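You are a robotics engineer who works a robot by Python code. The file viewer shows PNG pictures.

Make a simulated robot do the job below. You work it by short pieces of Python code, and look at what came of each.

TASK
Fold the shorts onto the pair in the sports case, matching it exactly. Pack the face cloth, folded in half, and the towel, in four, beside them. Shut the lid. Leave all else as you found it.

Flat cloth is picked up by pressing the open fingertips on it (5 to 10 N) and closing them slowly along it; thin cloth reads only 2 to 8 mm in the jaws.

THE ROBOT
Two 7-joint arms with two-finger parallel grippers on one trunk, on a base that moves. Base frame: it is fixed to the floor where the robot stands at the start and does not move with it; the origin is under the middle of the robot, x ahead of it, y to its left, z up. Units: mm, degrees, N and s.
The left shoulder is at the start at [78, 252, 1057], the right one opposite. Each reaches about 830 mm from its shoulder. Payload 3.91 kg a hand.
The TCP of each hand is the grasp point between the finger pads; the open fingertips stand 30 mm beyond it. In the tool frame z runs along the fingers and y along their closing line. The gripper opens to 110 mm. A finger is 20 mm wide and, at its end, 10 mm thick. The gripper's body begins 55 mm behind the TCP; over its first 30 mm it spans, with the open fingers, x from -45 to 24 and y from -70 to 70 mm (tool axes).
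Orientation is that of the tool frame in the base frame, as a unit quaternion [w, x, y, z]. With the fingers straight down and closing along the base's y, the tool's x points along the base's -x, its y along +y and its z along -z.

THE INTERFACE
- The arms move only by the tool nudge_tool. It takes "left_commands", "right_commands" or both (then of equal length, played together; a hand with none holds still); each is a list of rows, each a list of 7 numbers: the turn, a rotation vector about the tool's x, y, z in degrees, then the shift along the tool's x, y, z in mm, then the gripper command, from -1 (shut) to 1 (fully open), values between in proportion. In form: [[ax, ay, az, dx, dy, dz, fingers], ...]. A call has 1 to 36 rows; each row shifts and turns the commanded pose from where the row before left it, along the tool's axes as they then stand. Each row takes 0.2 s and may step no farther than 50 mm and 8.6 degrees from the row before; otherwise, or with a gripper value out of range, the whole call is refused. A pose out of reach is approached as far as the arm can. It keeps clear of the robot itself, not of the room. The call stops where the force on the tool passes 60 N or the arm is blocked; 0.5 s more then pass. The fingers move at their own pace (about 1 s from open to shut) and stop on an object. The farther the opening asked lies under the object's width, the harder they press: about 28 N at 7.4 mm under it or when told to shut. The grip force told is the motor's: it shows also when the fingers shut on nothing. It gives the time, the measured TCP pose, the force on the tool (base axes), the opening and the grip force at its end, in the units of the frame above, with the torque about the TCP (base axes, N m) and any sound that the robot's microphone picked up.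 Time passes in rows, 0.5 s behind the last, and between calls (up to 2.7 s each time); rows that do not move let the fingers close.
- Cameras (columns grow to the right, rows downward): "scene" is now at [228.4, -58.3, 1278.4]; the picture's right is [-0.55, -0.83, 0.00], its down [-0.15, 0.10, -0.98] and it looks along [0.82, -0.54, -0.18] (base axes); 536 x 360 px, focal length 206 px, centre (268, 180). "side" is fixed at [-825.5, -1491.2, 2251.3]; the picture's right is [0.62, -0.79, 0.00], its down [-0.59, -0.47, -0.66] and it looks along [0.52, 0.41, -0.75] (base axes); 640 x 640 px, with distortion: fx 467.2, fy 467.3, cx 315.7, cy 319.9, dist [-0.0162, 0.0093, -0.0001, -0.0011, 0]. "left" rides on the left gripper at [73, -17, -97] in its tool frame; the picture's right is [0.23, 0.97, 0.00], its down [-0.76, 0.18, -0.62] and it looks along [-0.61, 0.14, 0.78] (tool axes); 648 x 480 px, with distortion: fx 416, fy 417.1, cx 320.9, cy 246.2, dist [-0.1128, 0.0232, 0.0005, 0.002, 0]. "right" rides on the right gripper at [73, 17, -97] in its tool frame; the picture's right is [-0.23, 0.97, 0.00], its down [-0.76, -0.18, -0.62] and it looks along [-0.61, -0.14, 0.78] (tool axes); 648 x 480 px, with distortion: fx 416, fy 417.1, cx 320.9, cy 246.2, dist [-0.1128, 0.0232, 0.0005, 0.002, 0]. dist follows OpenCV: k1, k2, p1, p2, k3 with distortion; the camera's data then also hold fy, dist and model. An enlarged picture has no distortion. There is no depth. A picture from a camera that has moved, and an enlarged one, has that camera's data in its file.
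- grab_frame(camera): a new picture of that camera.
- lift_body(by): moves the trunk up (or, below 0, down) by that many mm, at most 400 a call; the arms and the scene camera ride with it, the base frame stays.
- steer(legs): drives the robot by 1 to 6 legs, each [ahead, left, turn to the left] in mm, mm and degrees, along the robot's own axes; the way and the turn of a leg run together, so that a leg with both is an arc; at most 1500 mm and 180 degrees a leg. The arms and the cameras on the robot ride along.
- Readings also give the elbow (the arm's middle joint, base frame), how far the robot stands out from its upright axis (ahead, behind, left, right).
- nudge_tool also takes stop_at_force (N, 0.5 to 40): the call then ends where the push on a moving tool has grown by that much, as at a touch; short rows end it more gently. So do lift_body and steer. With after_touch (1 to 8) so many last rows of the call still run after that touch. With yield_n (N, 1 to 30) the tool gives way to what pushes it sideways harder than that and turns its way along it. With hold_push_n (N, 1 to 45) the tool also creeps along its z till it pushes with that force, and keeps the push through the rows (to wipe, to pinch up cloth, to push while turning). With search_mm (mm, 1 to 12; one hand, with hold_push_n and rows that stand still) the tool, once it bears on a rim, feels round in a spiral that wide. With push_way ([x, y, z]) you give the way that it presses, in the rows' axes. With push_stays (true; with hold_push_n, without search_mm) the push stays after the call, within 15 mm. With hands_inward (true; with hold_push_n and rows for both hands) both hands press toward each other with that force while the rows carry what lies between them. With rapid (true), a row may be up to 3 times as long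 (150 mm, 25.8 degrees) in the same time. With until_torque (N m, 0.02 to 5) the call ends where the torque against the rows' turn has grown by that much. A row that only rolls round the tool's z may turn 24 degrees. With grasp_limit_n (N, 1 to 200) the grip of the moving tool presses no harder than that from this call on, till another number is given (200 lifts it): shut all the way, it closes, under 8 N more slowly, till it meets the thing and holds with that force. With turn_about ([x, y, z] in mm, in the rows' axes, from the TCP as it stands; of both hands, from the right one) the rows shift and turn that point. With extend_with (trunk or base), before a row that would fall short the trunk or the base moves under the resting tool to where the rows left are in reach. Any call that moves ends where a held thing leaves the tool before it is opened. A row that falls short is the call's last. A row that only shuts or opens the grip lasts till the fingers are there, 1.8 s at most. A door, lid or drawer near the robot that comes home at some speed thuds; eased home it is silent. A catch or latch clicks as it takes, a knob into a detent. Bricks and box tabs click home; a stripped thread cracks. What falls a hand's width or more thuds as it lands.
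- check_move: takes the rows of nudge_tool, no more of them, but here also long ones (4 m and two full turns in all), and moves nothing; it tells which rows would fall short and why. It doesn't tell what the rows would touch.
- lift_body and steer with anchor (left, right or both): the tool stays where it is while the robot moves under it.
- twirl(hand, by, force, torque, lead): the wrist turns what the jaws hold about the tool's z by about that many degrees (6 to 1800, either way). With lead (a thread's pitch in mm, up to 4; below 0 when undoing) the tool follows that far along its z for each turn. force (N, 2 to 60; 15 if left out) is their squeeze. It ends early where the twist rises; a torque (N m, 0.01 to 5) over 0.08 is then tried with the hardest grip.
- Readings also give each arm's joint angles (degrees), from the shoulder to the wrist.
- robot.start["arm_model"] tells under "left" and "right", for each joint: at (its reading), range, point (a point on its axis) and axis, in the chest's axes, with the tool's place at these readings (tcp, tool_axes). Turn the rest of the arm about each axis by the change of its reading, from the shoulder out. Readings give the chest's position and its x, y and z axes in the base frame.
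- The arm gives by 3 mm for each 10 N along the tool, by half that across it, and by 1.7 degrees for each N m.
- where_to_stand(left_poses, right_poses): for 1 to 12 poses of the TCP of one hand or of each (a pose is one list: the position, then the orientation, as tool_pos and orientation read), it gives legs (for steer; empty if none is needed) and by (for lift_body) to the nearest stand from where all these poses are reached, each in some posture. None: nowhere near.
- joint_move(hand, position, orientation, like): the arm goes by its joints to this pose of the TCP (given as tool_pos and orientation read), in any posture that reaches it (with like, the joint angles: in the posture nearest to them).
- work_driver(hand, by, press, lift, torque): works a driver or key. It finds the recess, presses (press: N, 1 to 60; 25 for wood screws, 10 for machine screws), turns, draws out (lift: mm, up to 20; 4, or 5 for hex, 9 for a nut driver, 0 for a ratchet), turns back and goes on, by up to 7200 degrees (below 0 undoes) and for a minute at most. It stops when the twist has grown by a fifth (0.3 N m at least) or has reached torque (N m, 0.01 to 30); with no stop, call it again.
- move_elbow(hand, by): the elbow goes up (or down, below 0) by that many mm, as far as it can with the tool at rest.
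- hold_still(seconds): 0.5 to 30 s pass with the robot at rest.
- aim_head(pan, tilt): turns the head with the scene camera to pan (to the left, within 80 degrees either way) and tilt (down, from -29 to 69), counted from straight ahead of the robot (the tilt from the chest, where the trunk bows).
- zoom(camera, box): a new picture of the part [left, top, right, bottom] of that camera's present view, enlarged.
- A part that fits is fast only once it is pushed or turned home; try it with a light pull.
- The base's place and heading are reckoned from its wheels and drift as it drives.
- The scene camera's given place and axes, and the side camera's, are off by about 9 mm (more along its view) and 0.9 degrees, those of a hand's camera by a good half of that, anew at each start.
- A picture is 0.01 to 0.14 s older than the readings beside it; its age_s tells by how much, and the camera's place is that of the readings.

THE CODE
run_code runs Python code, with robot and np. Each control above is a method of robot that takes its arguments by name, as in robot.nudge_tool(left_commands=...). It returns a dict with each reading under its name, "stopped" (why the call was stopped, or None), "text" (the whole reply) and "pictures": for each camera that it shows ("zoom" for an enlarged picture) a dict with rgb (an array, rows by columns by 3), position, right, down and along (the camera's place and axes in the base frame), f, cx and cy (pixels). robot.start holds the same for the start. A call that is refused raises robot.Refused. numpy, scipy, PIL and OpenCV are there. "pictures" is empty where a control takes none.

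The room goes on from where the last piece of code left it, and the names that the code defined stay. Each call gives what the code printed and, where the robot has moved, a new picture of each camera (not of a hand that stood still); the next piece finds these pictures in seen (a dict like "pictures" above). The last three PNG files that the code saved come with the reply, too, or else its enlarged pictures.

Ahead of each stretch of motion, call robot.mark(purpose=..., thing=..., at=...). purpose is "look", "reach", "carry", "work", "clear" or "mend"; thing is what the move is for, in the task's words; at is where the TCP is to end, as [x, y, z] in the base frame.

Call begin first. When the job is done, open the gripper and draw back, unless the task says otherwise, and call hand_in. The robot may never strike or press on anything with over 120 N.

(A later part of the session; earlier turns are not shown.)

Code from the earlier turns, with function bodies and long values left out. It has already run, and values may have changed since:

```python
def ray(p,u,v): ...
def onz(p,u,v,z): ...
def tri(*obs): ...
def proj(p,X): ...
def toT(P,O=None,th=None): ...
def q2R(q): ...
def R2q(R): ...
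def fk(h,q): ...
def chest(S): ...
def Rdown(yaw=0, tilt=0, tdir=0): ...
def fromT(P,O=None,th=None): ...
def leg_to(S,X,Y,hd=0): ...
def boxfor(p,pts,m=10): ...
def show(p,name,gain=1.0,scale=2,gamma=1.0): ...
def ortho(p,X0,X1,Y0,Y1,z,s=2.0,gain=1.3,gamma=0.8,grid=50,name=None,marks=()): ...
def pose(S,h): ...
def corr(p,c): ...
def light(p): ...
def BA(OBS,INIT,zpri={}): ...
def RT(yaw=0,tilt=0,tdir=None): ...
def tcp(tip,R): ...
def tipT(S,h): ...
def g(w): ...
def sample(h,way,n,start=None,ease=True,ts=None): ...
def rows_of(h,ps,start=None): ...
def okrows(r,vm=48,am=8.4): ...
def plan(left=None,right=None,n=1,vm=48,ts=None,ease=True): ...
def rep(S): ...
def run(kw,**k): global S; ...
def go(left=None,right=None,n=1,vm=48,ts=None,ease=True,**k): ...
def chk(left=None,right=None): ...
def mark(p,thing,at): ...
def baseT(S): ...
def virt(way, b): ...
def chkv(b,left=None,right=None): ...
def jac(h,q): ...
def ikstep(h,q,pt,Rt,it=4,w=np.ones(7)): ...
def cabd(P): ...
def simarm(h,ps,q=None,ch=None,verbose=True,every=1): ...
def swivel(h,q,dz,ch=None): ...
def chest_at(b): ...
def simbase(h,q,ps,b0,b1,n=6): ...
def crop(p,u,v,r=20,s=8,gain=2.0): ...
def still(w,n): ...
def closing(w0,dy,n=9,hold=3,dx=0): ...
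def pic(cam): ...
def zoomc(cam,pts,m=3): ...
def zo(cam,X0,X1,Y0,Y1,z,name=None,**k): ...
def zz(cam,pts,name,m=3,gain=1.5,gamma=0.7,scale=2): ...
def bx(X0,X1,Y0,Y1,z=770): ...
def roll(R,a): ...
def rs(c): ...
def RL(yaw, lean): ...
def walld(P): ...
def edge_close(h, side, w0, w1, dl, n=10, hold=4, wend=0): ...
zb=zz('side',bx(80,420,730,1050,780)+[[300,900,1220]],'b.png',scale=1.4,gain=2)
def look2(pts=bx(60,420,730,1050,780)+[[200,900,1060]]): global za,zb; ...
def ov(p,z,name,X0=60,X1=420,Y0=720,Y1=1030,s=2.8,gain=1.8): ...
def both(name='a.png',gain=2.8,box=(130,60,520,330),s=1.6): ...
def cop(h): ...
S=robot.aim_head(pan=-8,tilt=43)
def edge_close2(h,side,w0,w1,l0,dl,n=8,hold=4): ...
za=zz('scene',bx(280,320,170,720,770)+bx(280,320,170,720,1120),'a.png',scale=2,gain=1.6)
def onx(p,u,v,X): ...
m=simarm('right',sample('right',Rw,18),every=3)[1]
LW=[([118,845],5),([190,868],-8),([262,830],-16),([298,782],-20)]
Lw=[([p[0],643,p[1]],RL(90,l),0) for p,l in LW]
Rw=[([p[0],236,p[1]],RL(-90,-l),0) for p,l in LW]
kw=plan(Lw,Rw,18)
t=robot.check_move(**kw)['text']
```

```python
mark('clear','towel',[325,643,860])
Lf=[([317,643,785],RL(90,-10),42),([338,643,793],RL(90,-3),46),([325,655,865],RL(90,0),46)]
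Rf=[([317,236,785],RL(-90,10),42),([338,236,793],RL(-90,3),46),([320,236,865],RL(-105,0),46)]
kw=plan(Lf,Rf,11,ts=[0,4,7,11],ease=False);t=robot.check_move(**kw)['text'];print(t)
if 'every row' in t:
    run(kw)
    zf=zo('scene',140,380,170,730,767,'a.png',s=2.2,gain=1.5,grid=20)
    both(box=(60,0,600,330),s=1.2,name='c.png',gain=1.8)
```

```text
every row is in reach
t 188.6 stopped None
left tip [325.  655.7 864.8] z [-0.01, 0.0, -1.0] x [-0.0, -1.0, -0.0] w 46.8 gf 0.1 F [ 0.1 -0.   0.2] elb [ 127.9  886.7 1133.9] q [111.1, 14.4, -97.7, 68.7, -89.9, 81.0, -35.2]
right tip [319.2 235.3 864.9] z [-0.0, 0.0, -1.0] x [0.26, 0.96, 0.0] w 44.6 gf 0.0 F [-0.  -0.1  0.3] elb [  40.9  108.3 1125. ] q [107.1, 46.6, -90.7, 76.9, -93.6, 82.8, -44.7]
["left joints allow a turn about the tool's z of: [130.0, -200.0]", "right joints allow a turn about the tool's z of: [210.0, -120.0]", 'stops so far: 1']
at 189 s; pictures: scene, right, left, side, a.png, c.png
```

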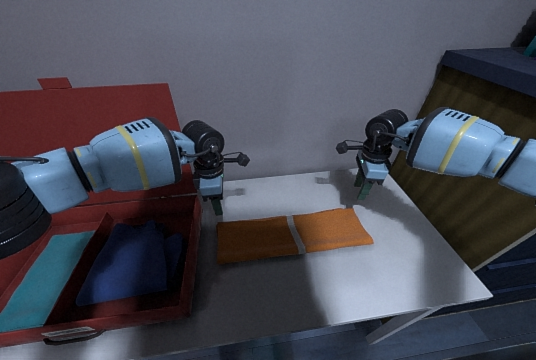

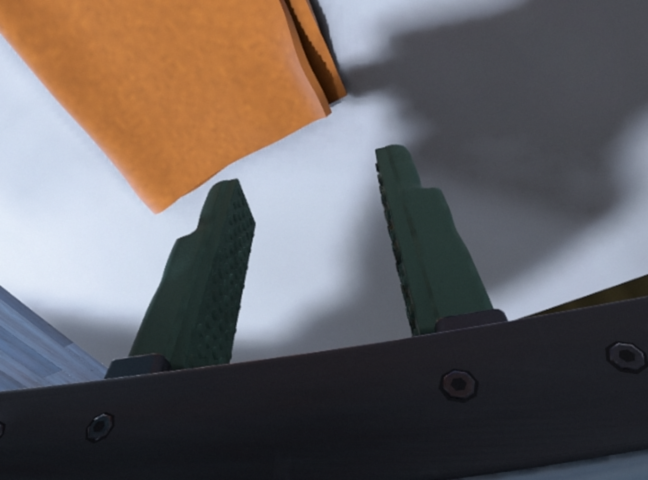

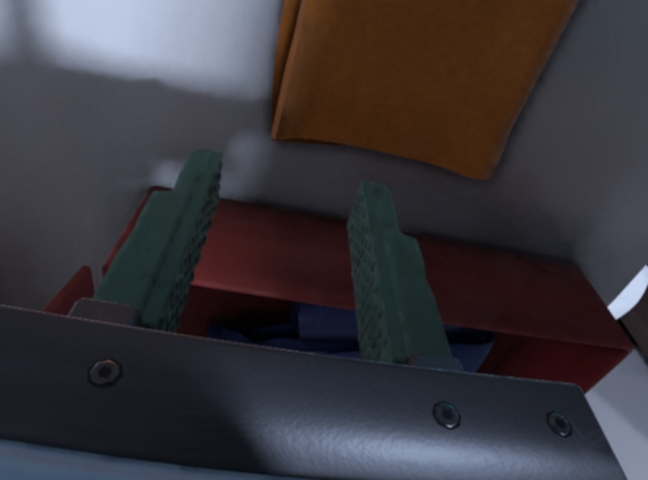

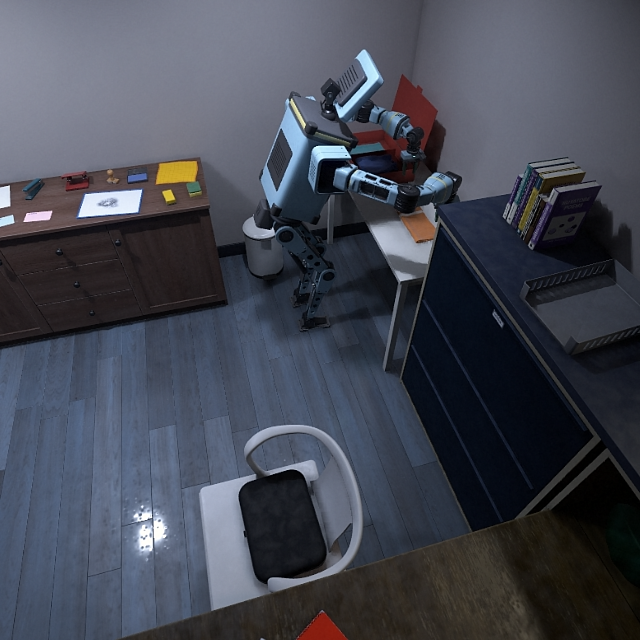

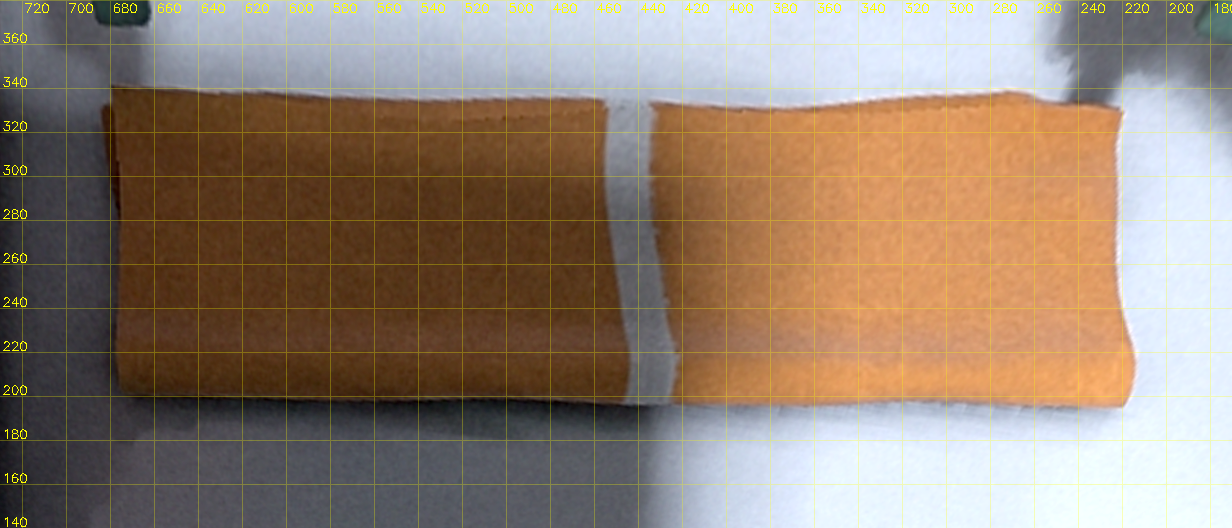

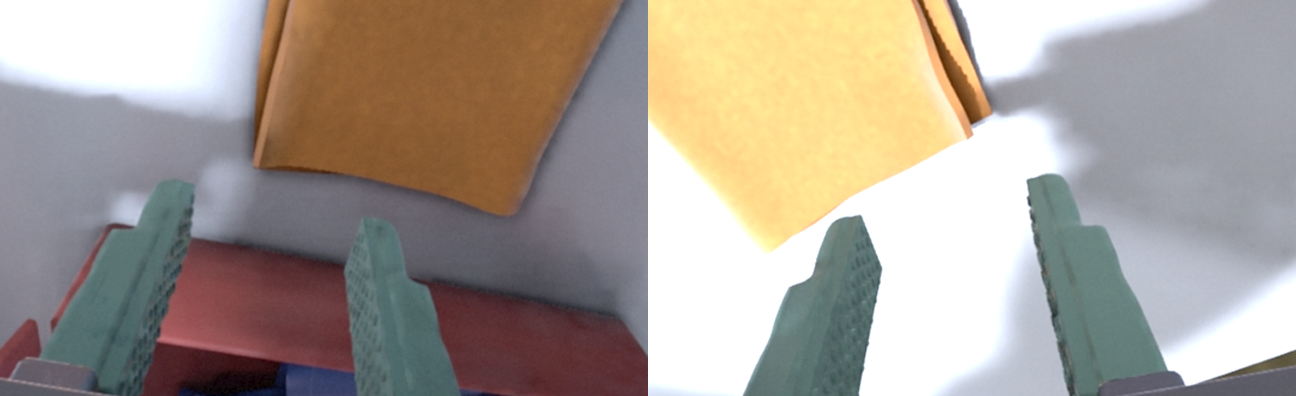

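```python
Lw=[([260,760,910],RL(100,0),46),([180,860,930],RL(110,0),46)]
Rw=[([285,238,850],RL(-150,4),46),([265,241,800],RL(-180,7.5),46)]
Rf=[([265,260,765],RL(-180,17),0),([265,310,870],RL(-180,8),0),([265,450,935],RL(-180,-2),0),([266,580,870],RL(-180,-8),0),([266,630,792],RL(-180,-12),0),([266,660,800],RL(-180,-5),46)]
chk(Lw+[Lw[-1]]*len(Rf),Rw+Rf)
m=simarm('right',sample('right',Rw+Rf,30),every=4)[1];print(m)
kw=plan(Lw,Rw,12);t=robot.check_move(**kw)['text'];print(t)
mark('reach','towel',[265,241,765])
if 'every row' in t and m>90:
    run(kw)
    ortho(pic('right'),180,350,190,300,767,s=5,gain=1.3,grid=10,name='a.png')
```

```text
every row is in reach
0 elb [  39.7  106.7 1125.2] cab 147 err 0 [107.  47. -91.  77. -93.  83. -41.]
4 elb [  31.3   98.2 1122.8] cab 142 err 0 [106.  49. -90.  80. -92.  83. -21.]
8 elb [  18.4   86.7 1116.8] cab 136 err 0 [104.  52. -90.  84. -91.  81.   4.]
12 elb [  -1.2   74.8 1093.9] cab 136 err 0 [ 97.  55. -90.  86. -91.  71.  30.]
16 elb [  26.6   93.6 1122.8] cab 139 err 0 [106.  50. -89.  95. -91.  80.  44.]
20 elb [ 105.8  210.2 1155. ] cab 245 err 0 [114.  26. -90.  91. -92.  92.  64.]
24 elb [ 126.3  344.8 1122.4] cab 378 err 0 [109.   2. -95.  71. -97.  91.  69.]
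28 elb [ 106.6  422.2 1082.1] cab 432 err 0 [ 102.  -11.  -99.   51. -100.   85.   64.]
29 elb [ 106.7  423.  1083.5] cab 432 err 0 [102. -11. -97.  51. -99.  83.  64.]
134.6387605091929
every row is in reach
t 191.5 stopped None
left tip [180.6 859.3 929.2] z [-0.0, -0.01, -1.0] x [0.34, -0.94, 0.01] w 46.8 gf 0.1 F [ 0.3 -0.2  0.1] elb [  -6.1 1106.1 1169.8] q [119.0, 59.7, -97.1, 117.6, -89.2, 85.7, -11.8]
right tip [266.2 240.7 800.6] z [-0.0, 0.13, -0.99] x [1.0, 0.0, -0.0] w 44.6 gf 0.1 F [ 0.2 -0.3  0.3] elb [   0.9   74.9 1096.8] q [98.2, 54.6, -90.2, 86.8, -92.1, 72.1, 30.8]
["left joints allow a turn about the tool's z of: [160.0, -180.0]", "right joints allow a turn about the tool's z of: [140.0, -200.0]", 'stops so far: 1']
at 191 s; pictures: scene, right, left, side, a.png
```

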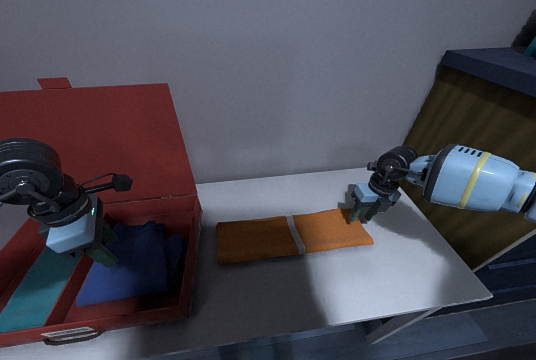

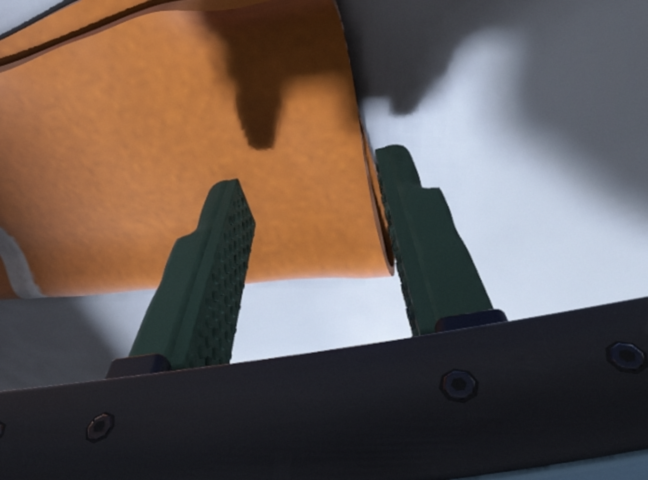

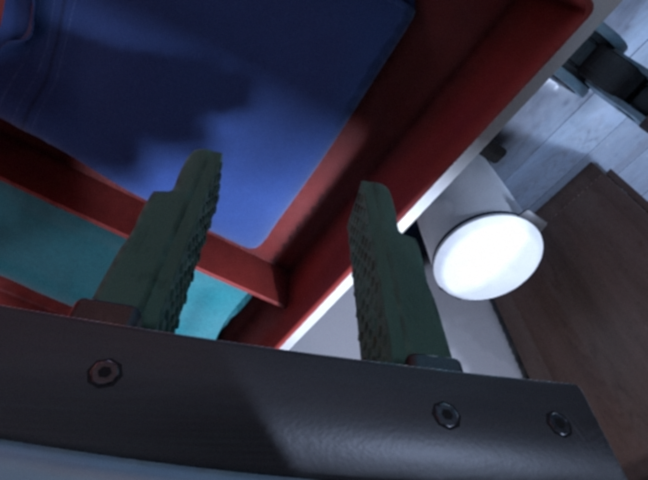

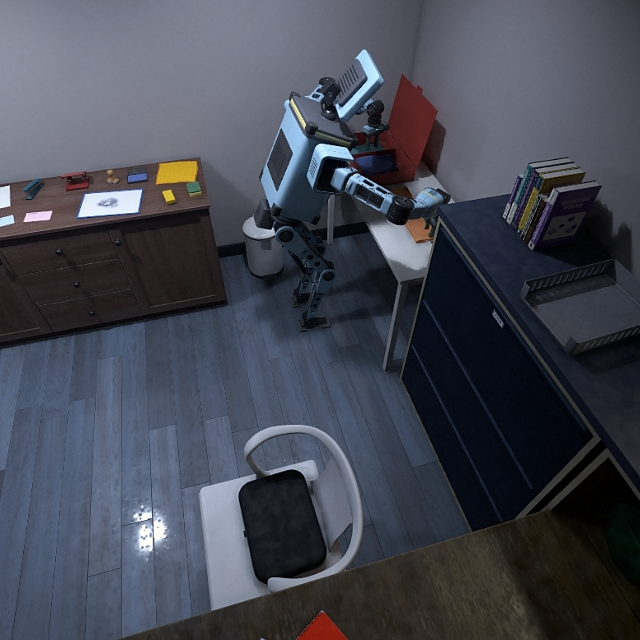

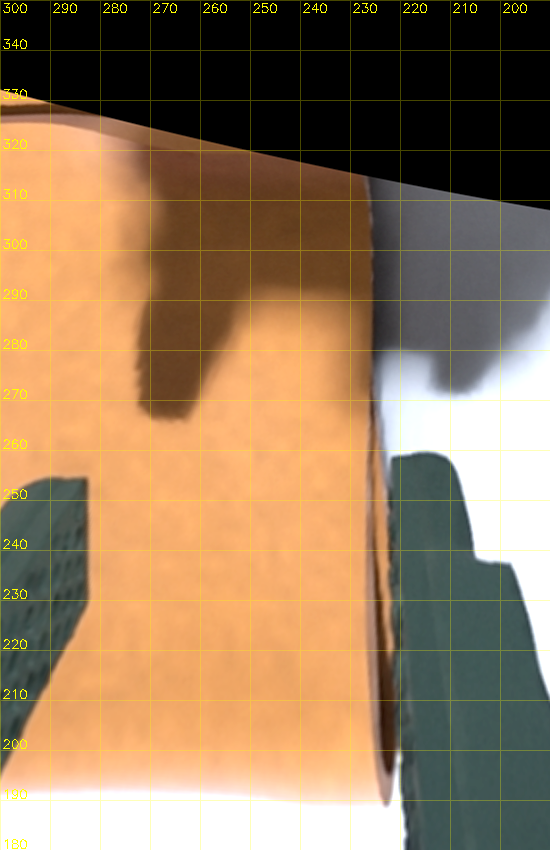

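```python
go(right=[([263,240.5,778],RL(-180,7.5),44.6)],n=3)
run(dict(right_commands=still(44.6,8)),hold_push_n=6);c_=cop('right');print(c_)
l0=1.5 if c_[1]>12 else 0
mark('work','towel',[263,260,765])
run(dict(right_commands=edge_close2('right',1,44.6,10,l0,10,n=9)),hold_push_n=6,grasp_limit_n=10)
show(pic('right'),'a.png',1.3,1.5,0.8)
```

```text
t 192.4 stopped None
left tip [180.5 859.3 929. ] z [-0.0, -0.01, -1.0] x [0.34, -0.94, 0.0] w 46.8 gf 0.1 F [ 0.2 -0.4  0.2] elb [  -5.8 1105.3 1170. ] q [119.0, 59.6, -97.2, 117.5, -89.2, 85.7, -11.8]
right tip [261.9 241.3 777.9] z [-0.0, 0.13, -0.99] x [1.0, 0.01, -0.0] w 44.6 gf 0.0 F [ 0.2 -0.2  0.5] elb [   1.3   77.7 1088. ] q [95.9, 54.0, -90.7, 85.9, -93.2, 69.7, 30.5]
["right joints allow a turn about the tool's z of: [140.0, -200.0]", 'stops so far: 1']
t 194.2 stopped None
left tip [180.  859.4 928.9] z [-0.0, -0.01, -1.0] x [0.34, -0.94, 0.01] w 46.8 gf 0.0 F [ 0.1 -0.2  0.2] elb [  -5.8 1105.3 1170. ] q [119.0, 59.6, -97.2, 117.5, -89.2, 85.7, -11.8]
right tip [262.3 242.2 766.6] z [-0.0, 0.13, -0.99] x [1.0, 0.0, -0.0] w 44.6 gf 0.1 F [-1.5 -0.8  5.3] elb [   2.7   81.1 1083. ] q [94.8, 53.3, -90.9, 84.8, -93.8, 68.6, 30.3]
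["right joints allow a turn about the tool's z of: [140.0, -200.0]", 'stops so far: 1']
[ 7.2 -6.2]
t 198.4 stopped None
left tip [180.1 859.2 929.2] z [-0.0, -0.01, -1.0] x [0.34, -0.94, 0.01] w 46.8 gf 0.0 F [ 0.2 -0.2  0.2] elb [  -5.8 1105.3 1170. ] q [119.0, 59.6, -97.2, 117.5, -89.2, 85.7, -11.8]
right tip [262.4 260.4 767.3] z [0.0, 0.3, -0.95] x [1.0, 0.0, 0.0] w 12.7 gf 8.5 F [-0.6 -1.2  5.6] elb [  -6.6   76.7 1073.9] q [91.2, 54.4, -86.8, 82.7, -84.9, 64.7, 23.0]
["right joints allow a turn about the tool's z of: [150.0, -190.0]", 'stops so far: 1']
at 198 s; pictures: scene, right, side, a.png
```

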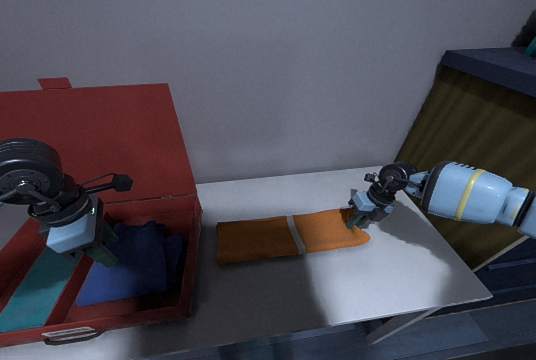

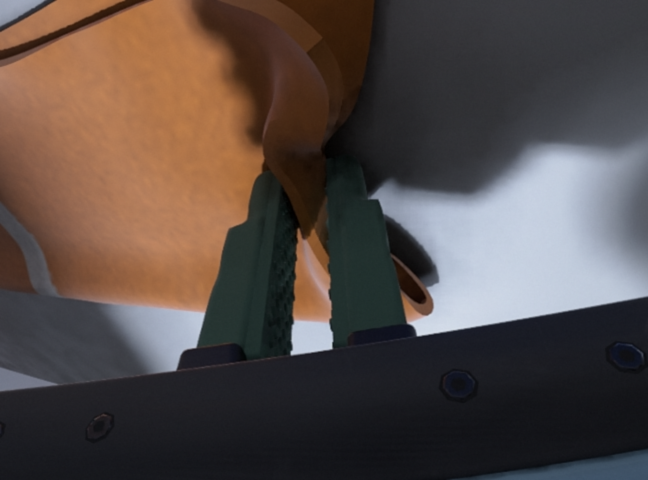

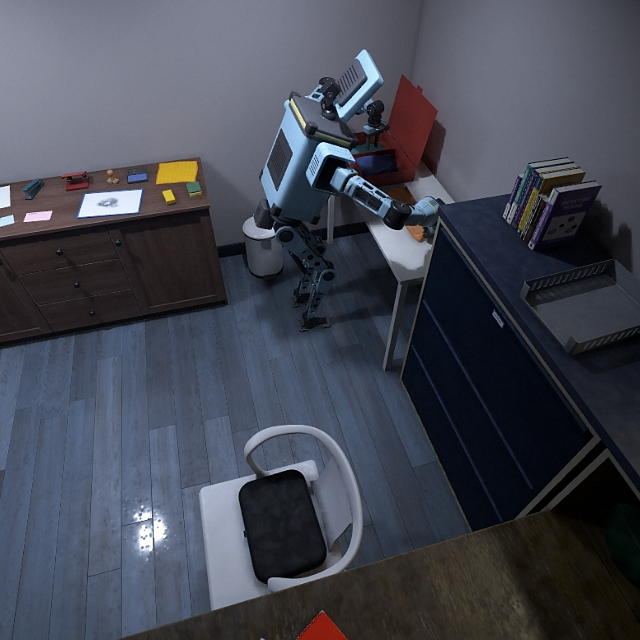

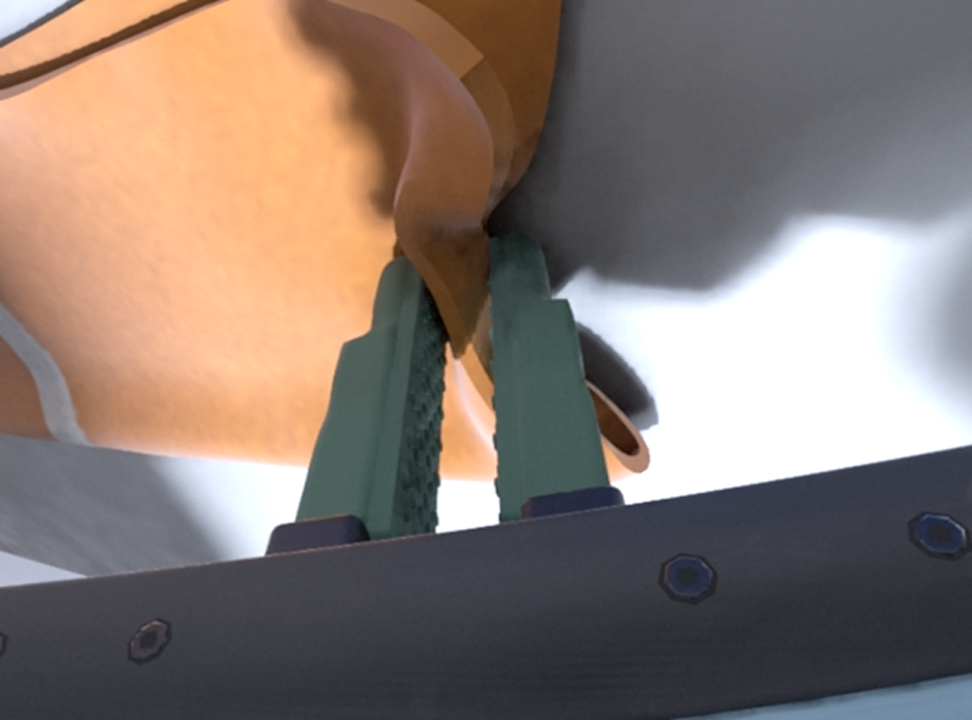

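```python
rep(S)
```

```text
t 198.4 stopped None
left tip [180.1 859.2 929.2] z [-0.0, -0.01, -1.0] x [0.34, -0.94, 0.01] w 46.8 gf 0.0 F [ 0.2 -0.2  0.2] elb [  -5.8 1105.3 1170. ] q [119.0, 59.6, -97.2, 117.5, -89.2, 85.7, -11.8]
right tip [262.4 260.4 767.3] z [0.0, 0.3, -0.95] x [1.0, 0.0, 0.0] w 12.7 gf 8.5 F [-0.6 -1.2  5.6] elb [  -6.6   76.7 1073.9] q [91.2, 54.4, -86.8, 82.7, -84.9, 64.7, 23.0]
["right joints allow a turn about the tool's z of: [150.0, -190.0]", 'stops so far: 1']
at 198 s; pictures: none, as the robot has not moved
```

```python
look2(bx(150,380,180,720,765)+[[260,260,900]])
p=pic('right');show(p,'c.png',1.5,1.3,0.7)
Rf=[([263,310,870],RL(-180,8),0),([263,450,935],RL(-180,-2),0),([264,580,870],RL(-180,-8),0),([264,630,795],RL(-180,-12),0)]
kw=plan(right=Rf,n=22)
print(len(kw['right_commands']),robot.check_move(**kw)['text'])
```

```text
22 every row is in reach
at 198 s; pictures: scene, side, b.png, a.png, c.png
```

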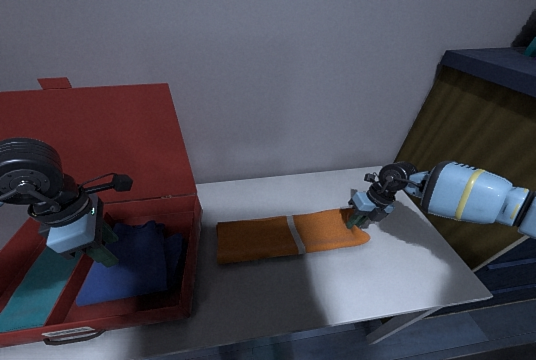

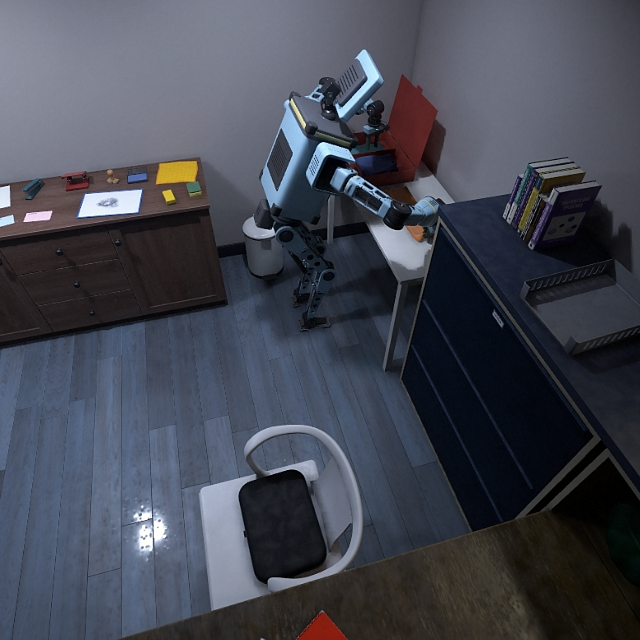

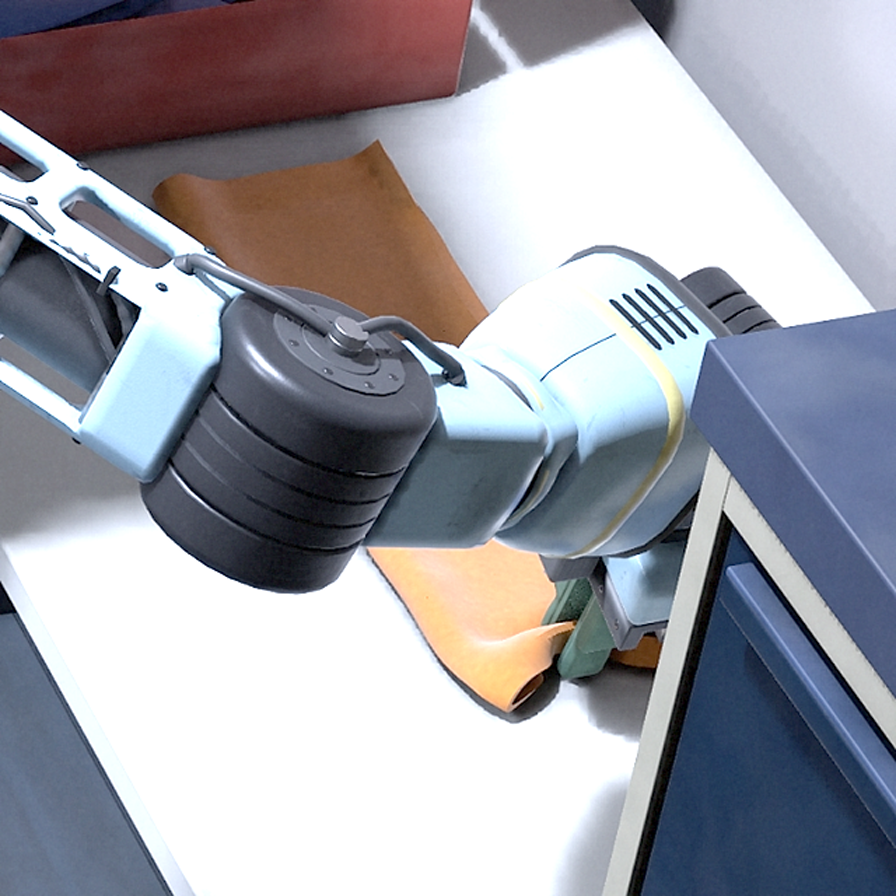

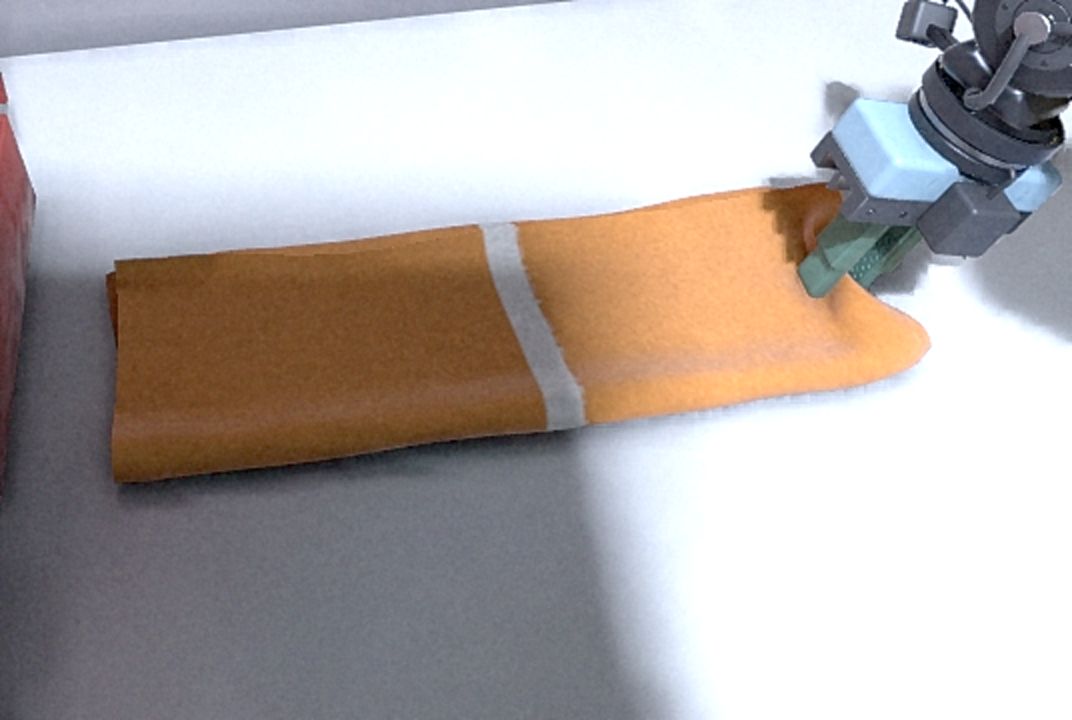

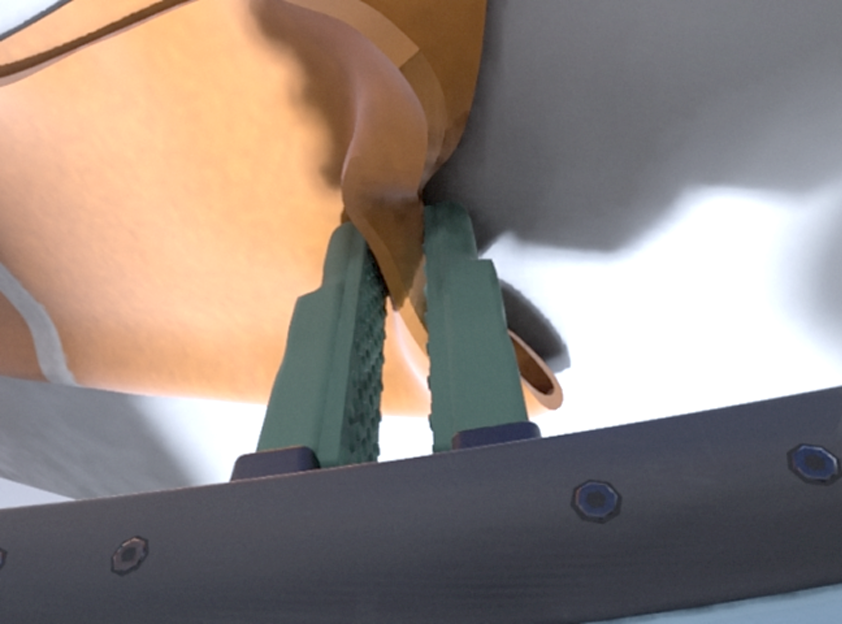

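```python
Rf=[([263,310,868],RL(-180,8),0),([263,450,932],RL(-180,-2),0),([264,575,872],RL(-180,-8),0),([264,622,805],RL(-180,-12),0)]
mark('work','towel: second fold',Rf[-1][0])
go(right=Rf,n=24)
look2(bx(150,380,400,740,765)+[[260,600,900]])
p=pic('right');show(p,'c.png',1.5,1.3,0.7)
```

```text
t 203.6 stopped None
left tip [180.4 859.4 929.1] z [-0.0, -0.01, -1.0] x [0.34, -0.94, 0.01] w 46.8 gf 0.1 F [ 0.1 -0.2  0.2] elb [  -5.8 1105.3 1170. ] q [119.1, 59.6, -97.1, 117.6, -89.1, 85.8, -11.8]
right tip [264.3 622.3 801.3] z [0.0, -0.21, -0.98] x [1.0, -0.0, 0.0] w 9.1 gf 8.7 F [-0.1 -0.3  0.1] elb [ 111.1  409.6 1083.9] q [102.1, -9.0, -98.2, 55.0, -102.0, 89.1, 65.9]
["right joints allow a turn about the tool's z of: [110.0, -230.0]", 'stops so far: 1']
at 204 s; pictures: scene, right, side, b.png, a.png, c.png
```

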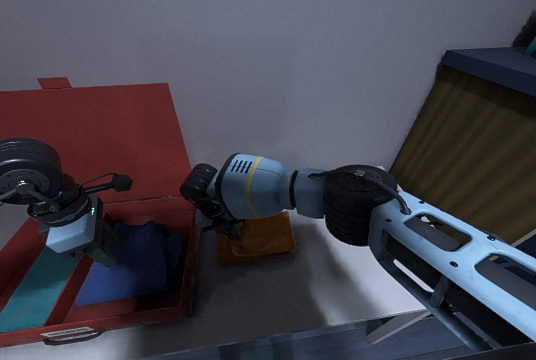

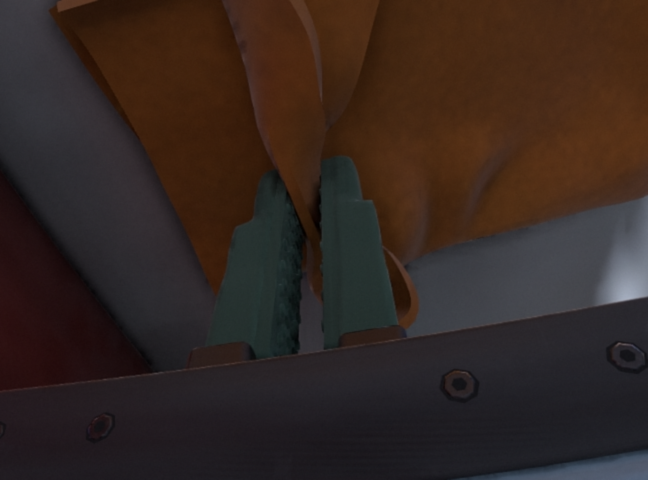

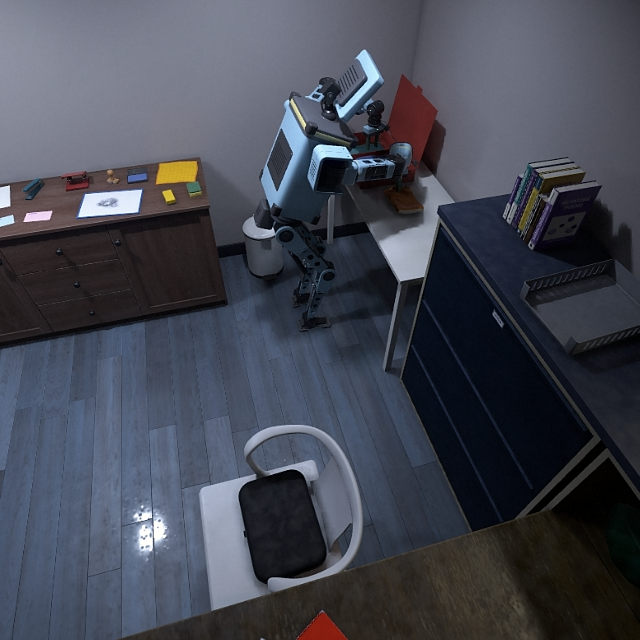

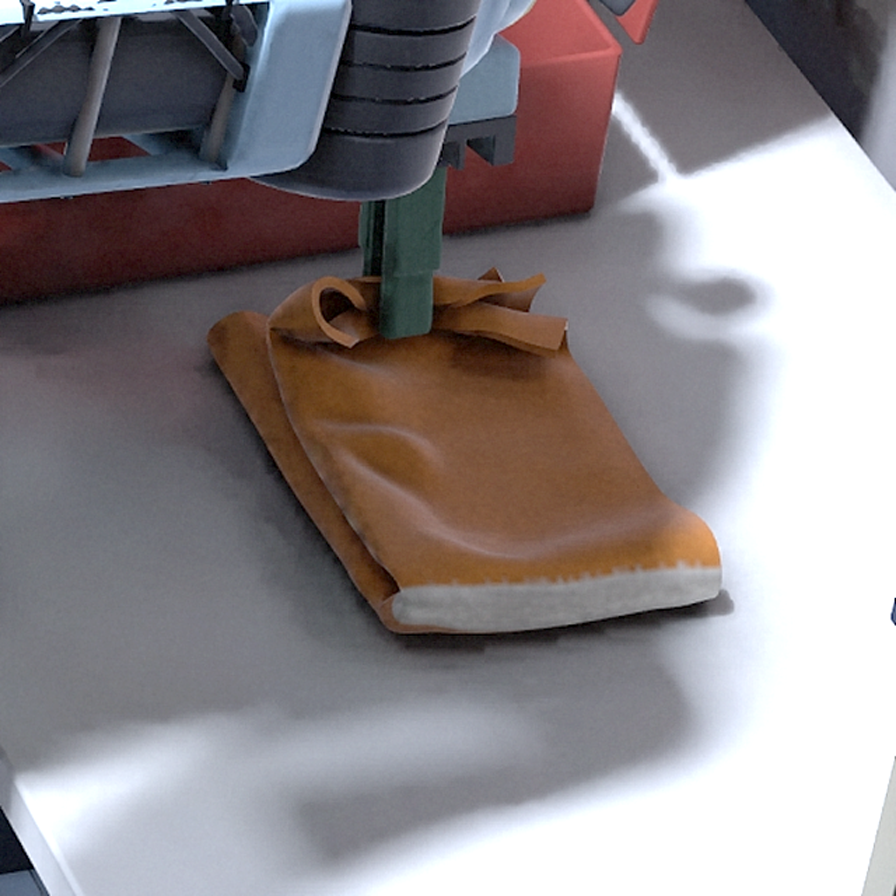

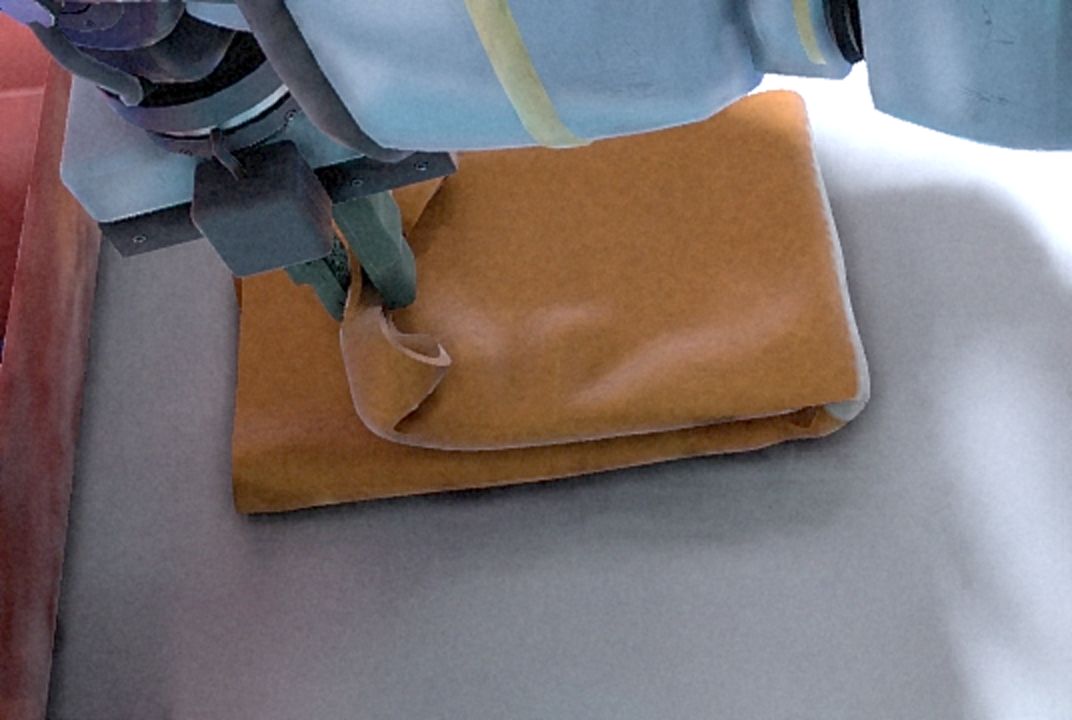

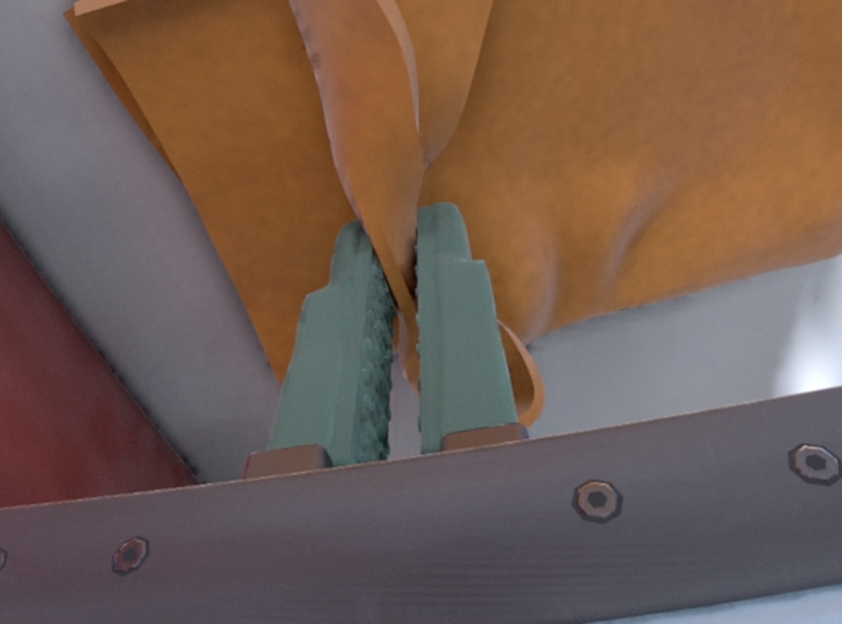

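```python
ortho(zb,160,380,410,720,785,s=3,gain=2,grid=20,name='b.png')
ortho(za,160,380,410,720,785,s=3,gain=2,grid=20,name='a.png')
# triangulate a few points
print(tri((zb,352/1.4,346/1.4),(za,445/2,362/2)))
print(tri((zb,270/1.4,330/1.4),(za,395/2,432/2)))
print(tri((zb,400/1.4,592/1.4),(za,855/2,402/2)))
print(tri((zb,720/1.4,570/1.4),(za,803/2,95/2)))
print(tri((zb,208/1.4,345/1.4),(za,236/2,510/2)))
```

```text
(array([1147.6, -507.9,  811.4]), [3.5, 3.5])
(array([1136.2, -477.5,  814.1]), [0.8, 0.8])
(array([1042. , -601.2,  792.8]), [0.1, 0.1])
(array([1144.2, -691.9,  786.2]), [0.6, 0.6])
(array([1173.2, -431.1,  768.9]), [0.2, 0.2])
at 204 s; pictures: b.png, a.png
```

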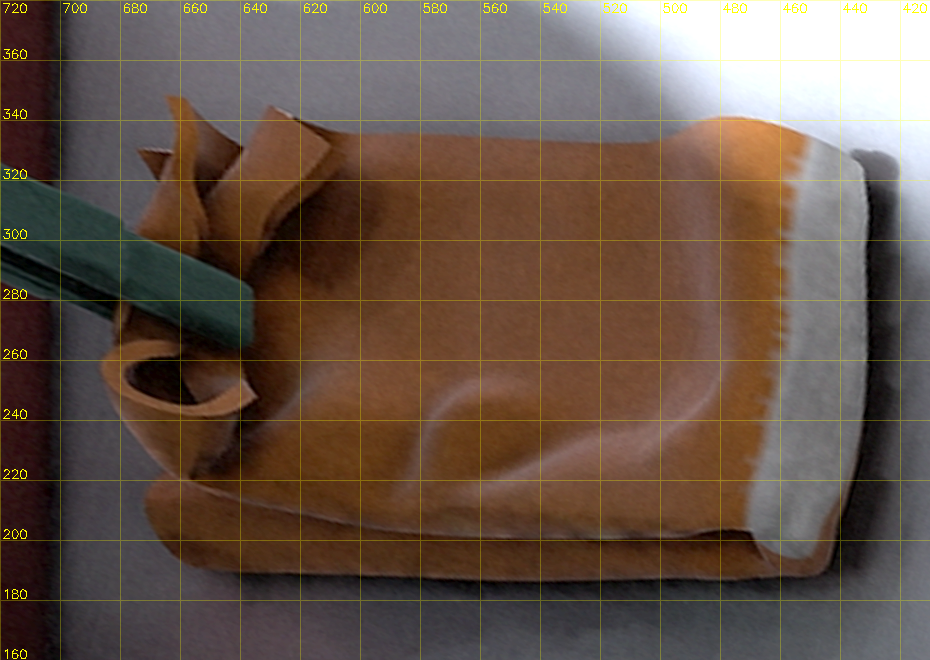

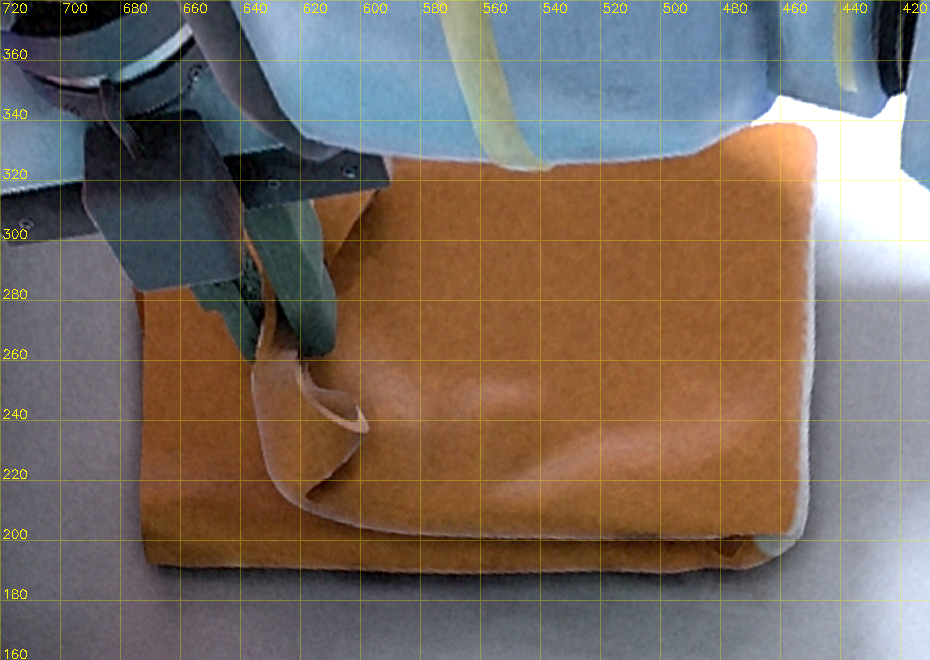

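```python
W=[([264,627,791],RL(-180,-12),0),([264,650,789],RL(-180,-7),46),([264,684,788],RL(-180,0),46),([264,690,800],RL(-180,0),46)]
kw=plan(right=W,n=14,ts=[0,2,5,11,14],ease=False)
print(robot.check_move(**kw)['text'])
mark('work','towel: lay the end flat and let go',W[-1][0])
run(kw)
look2(bx(150,380,400,740,765)+[[260,600,900]])
p=pic('right');show(p,'c.png',1.5,1.3,0.7)
```

```text
every row is in reach
t 206.8 stopped None
left tip [180.5 859.3 929.1] z [-0.0, -0.01, -1.0] x [0.34, -0.94, 0.01] w 46.8 gf 0.1 F [ 0.2 -0.1  0.2] elb [  -5.8 1105.3 1170. ] q [119.1, 59.6, -97.1, 117.6, -89.1, 85.8, -11.8]
right tip [264.6 690.  800.4] z [-0.01, 0.0, -1.0] x [1.0, -0.0, -0.01] w 46.1 gf 0.1 F [0.  0.  0.3] elb [ 101.7  433.9 1076.2] q [99.9, -13.3, -93.4, 48.6, -100.5, 80.7, 62.7]
["right joints allow a turn about the tool's z of: [110.0, -230.0]", 'stops so far: 1']
at 207 s; pictures: scene, right, side, b.png, a.png, c.png
```

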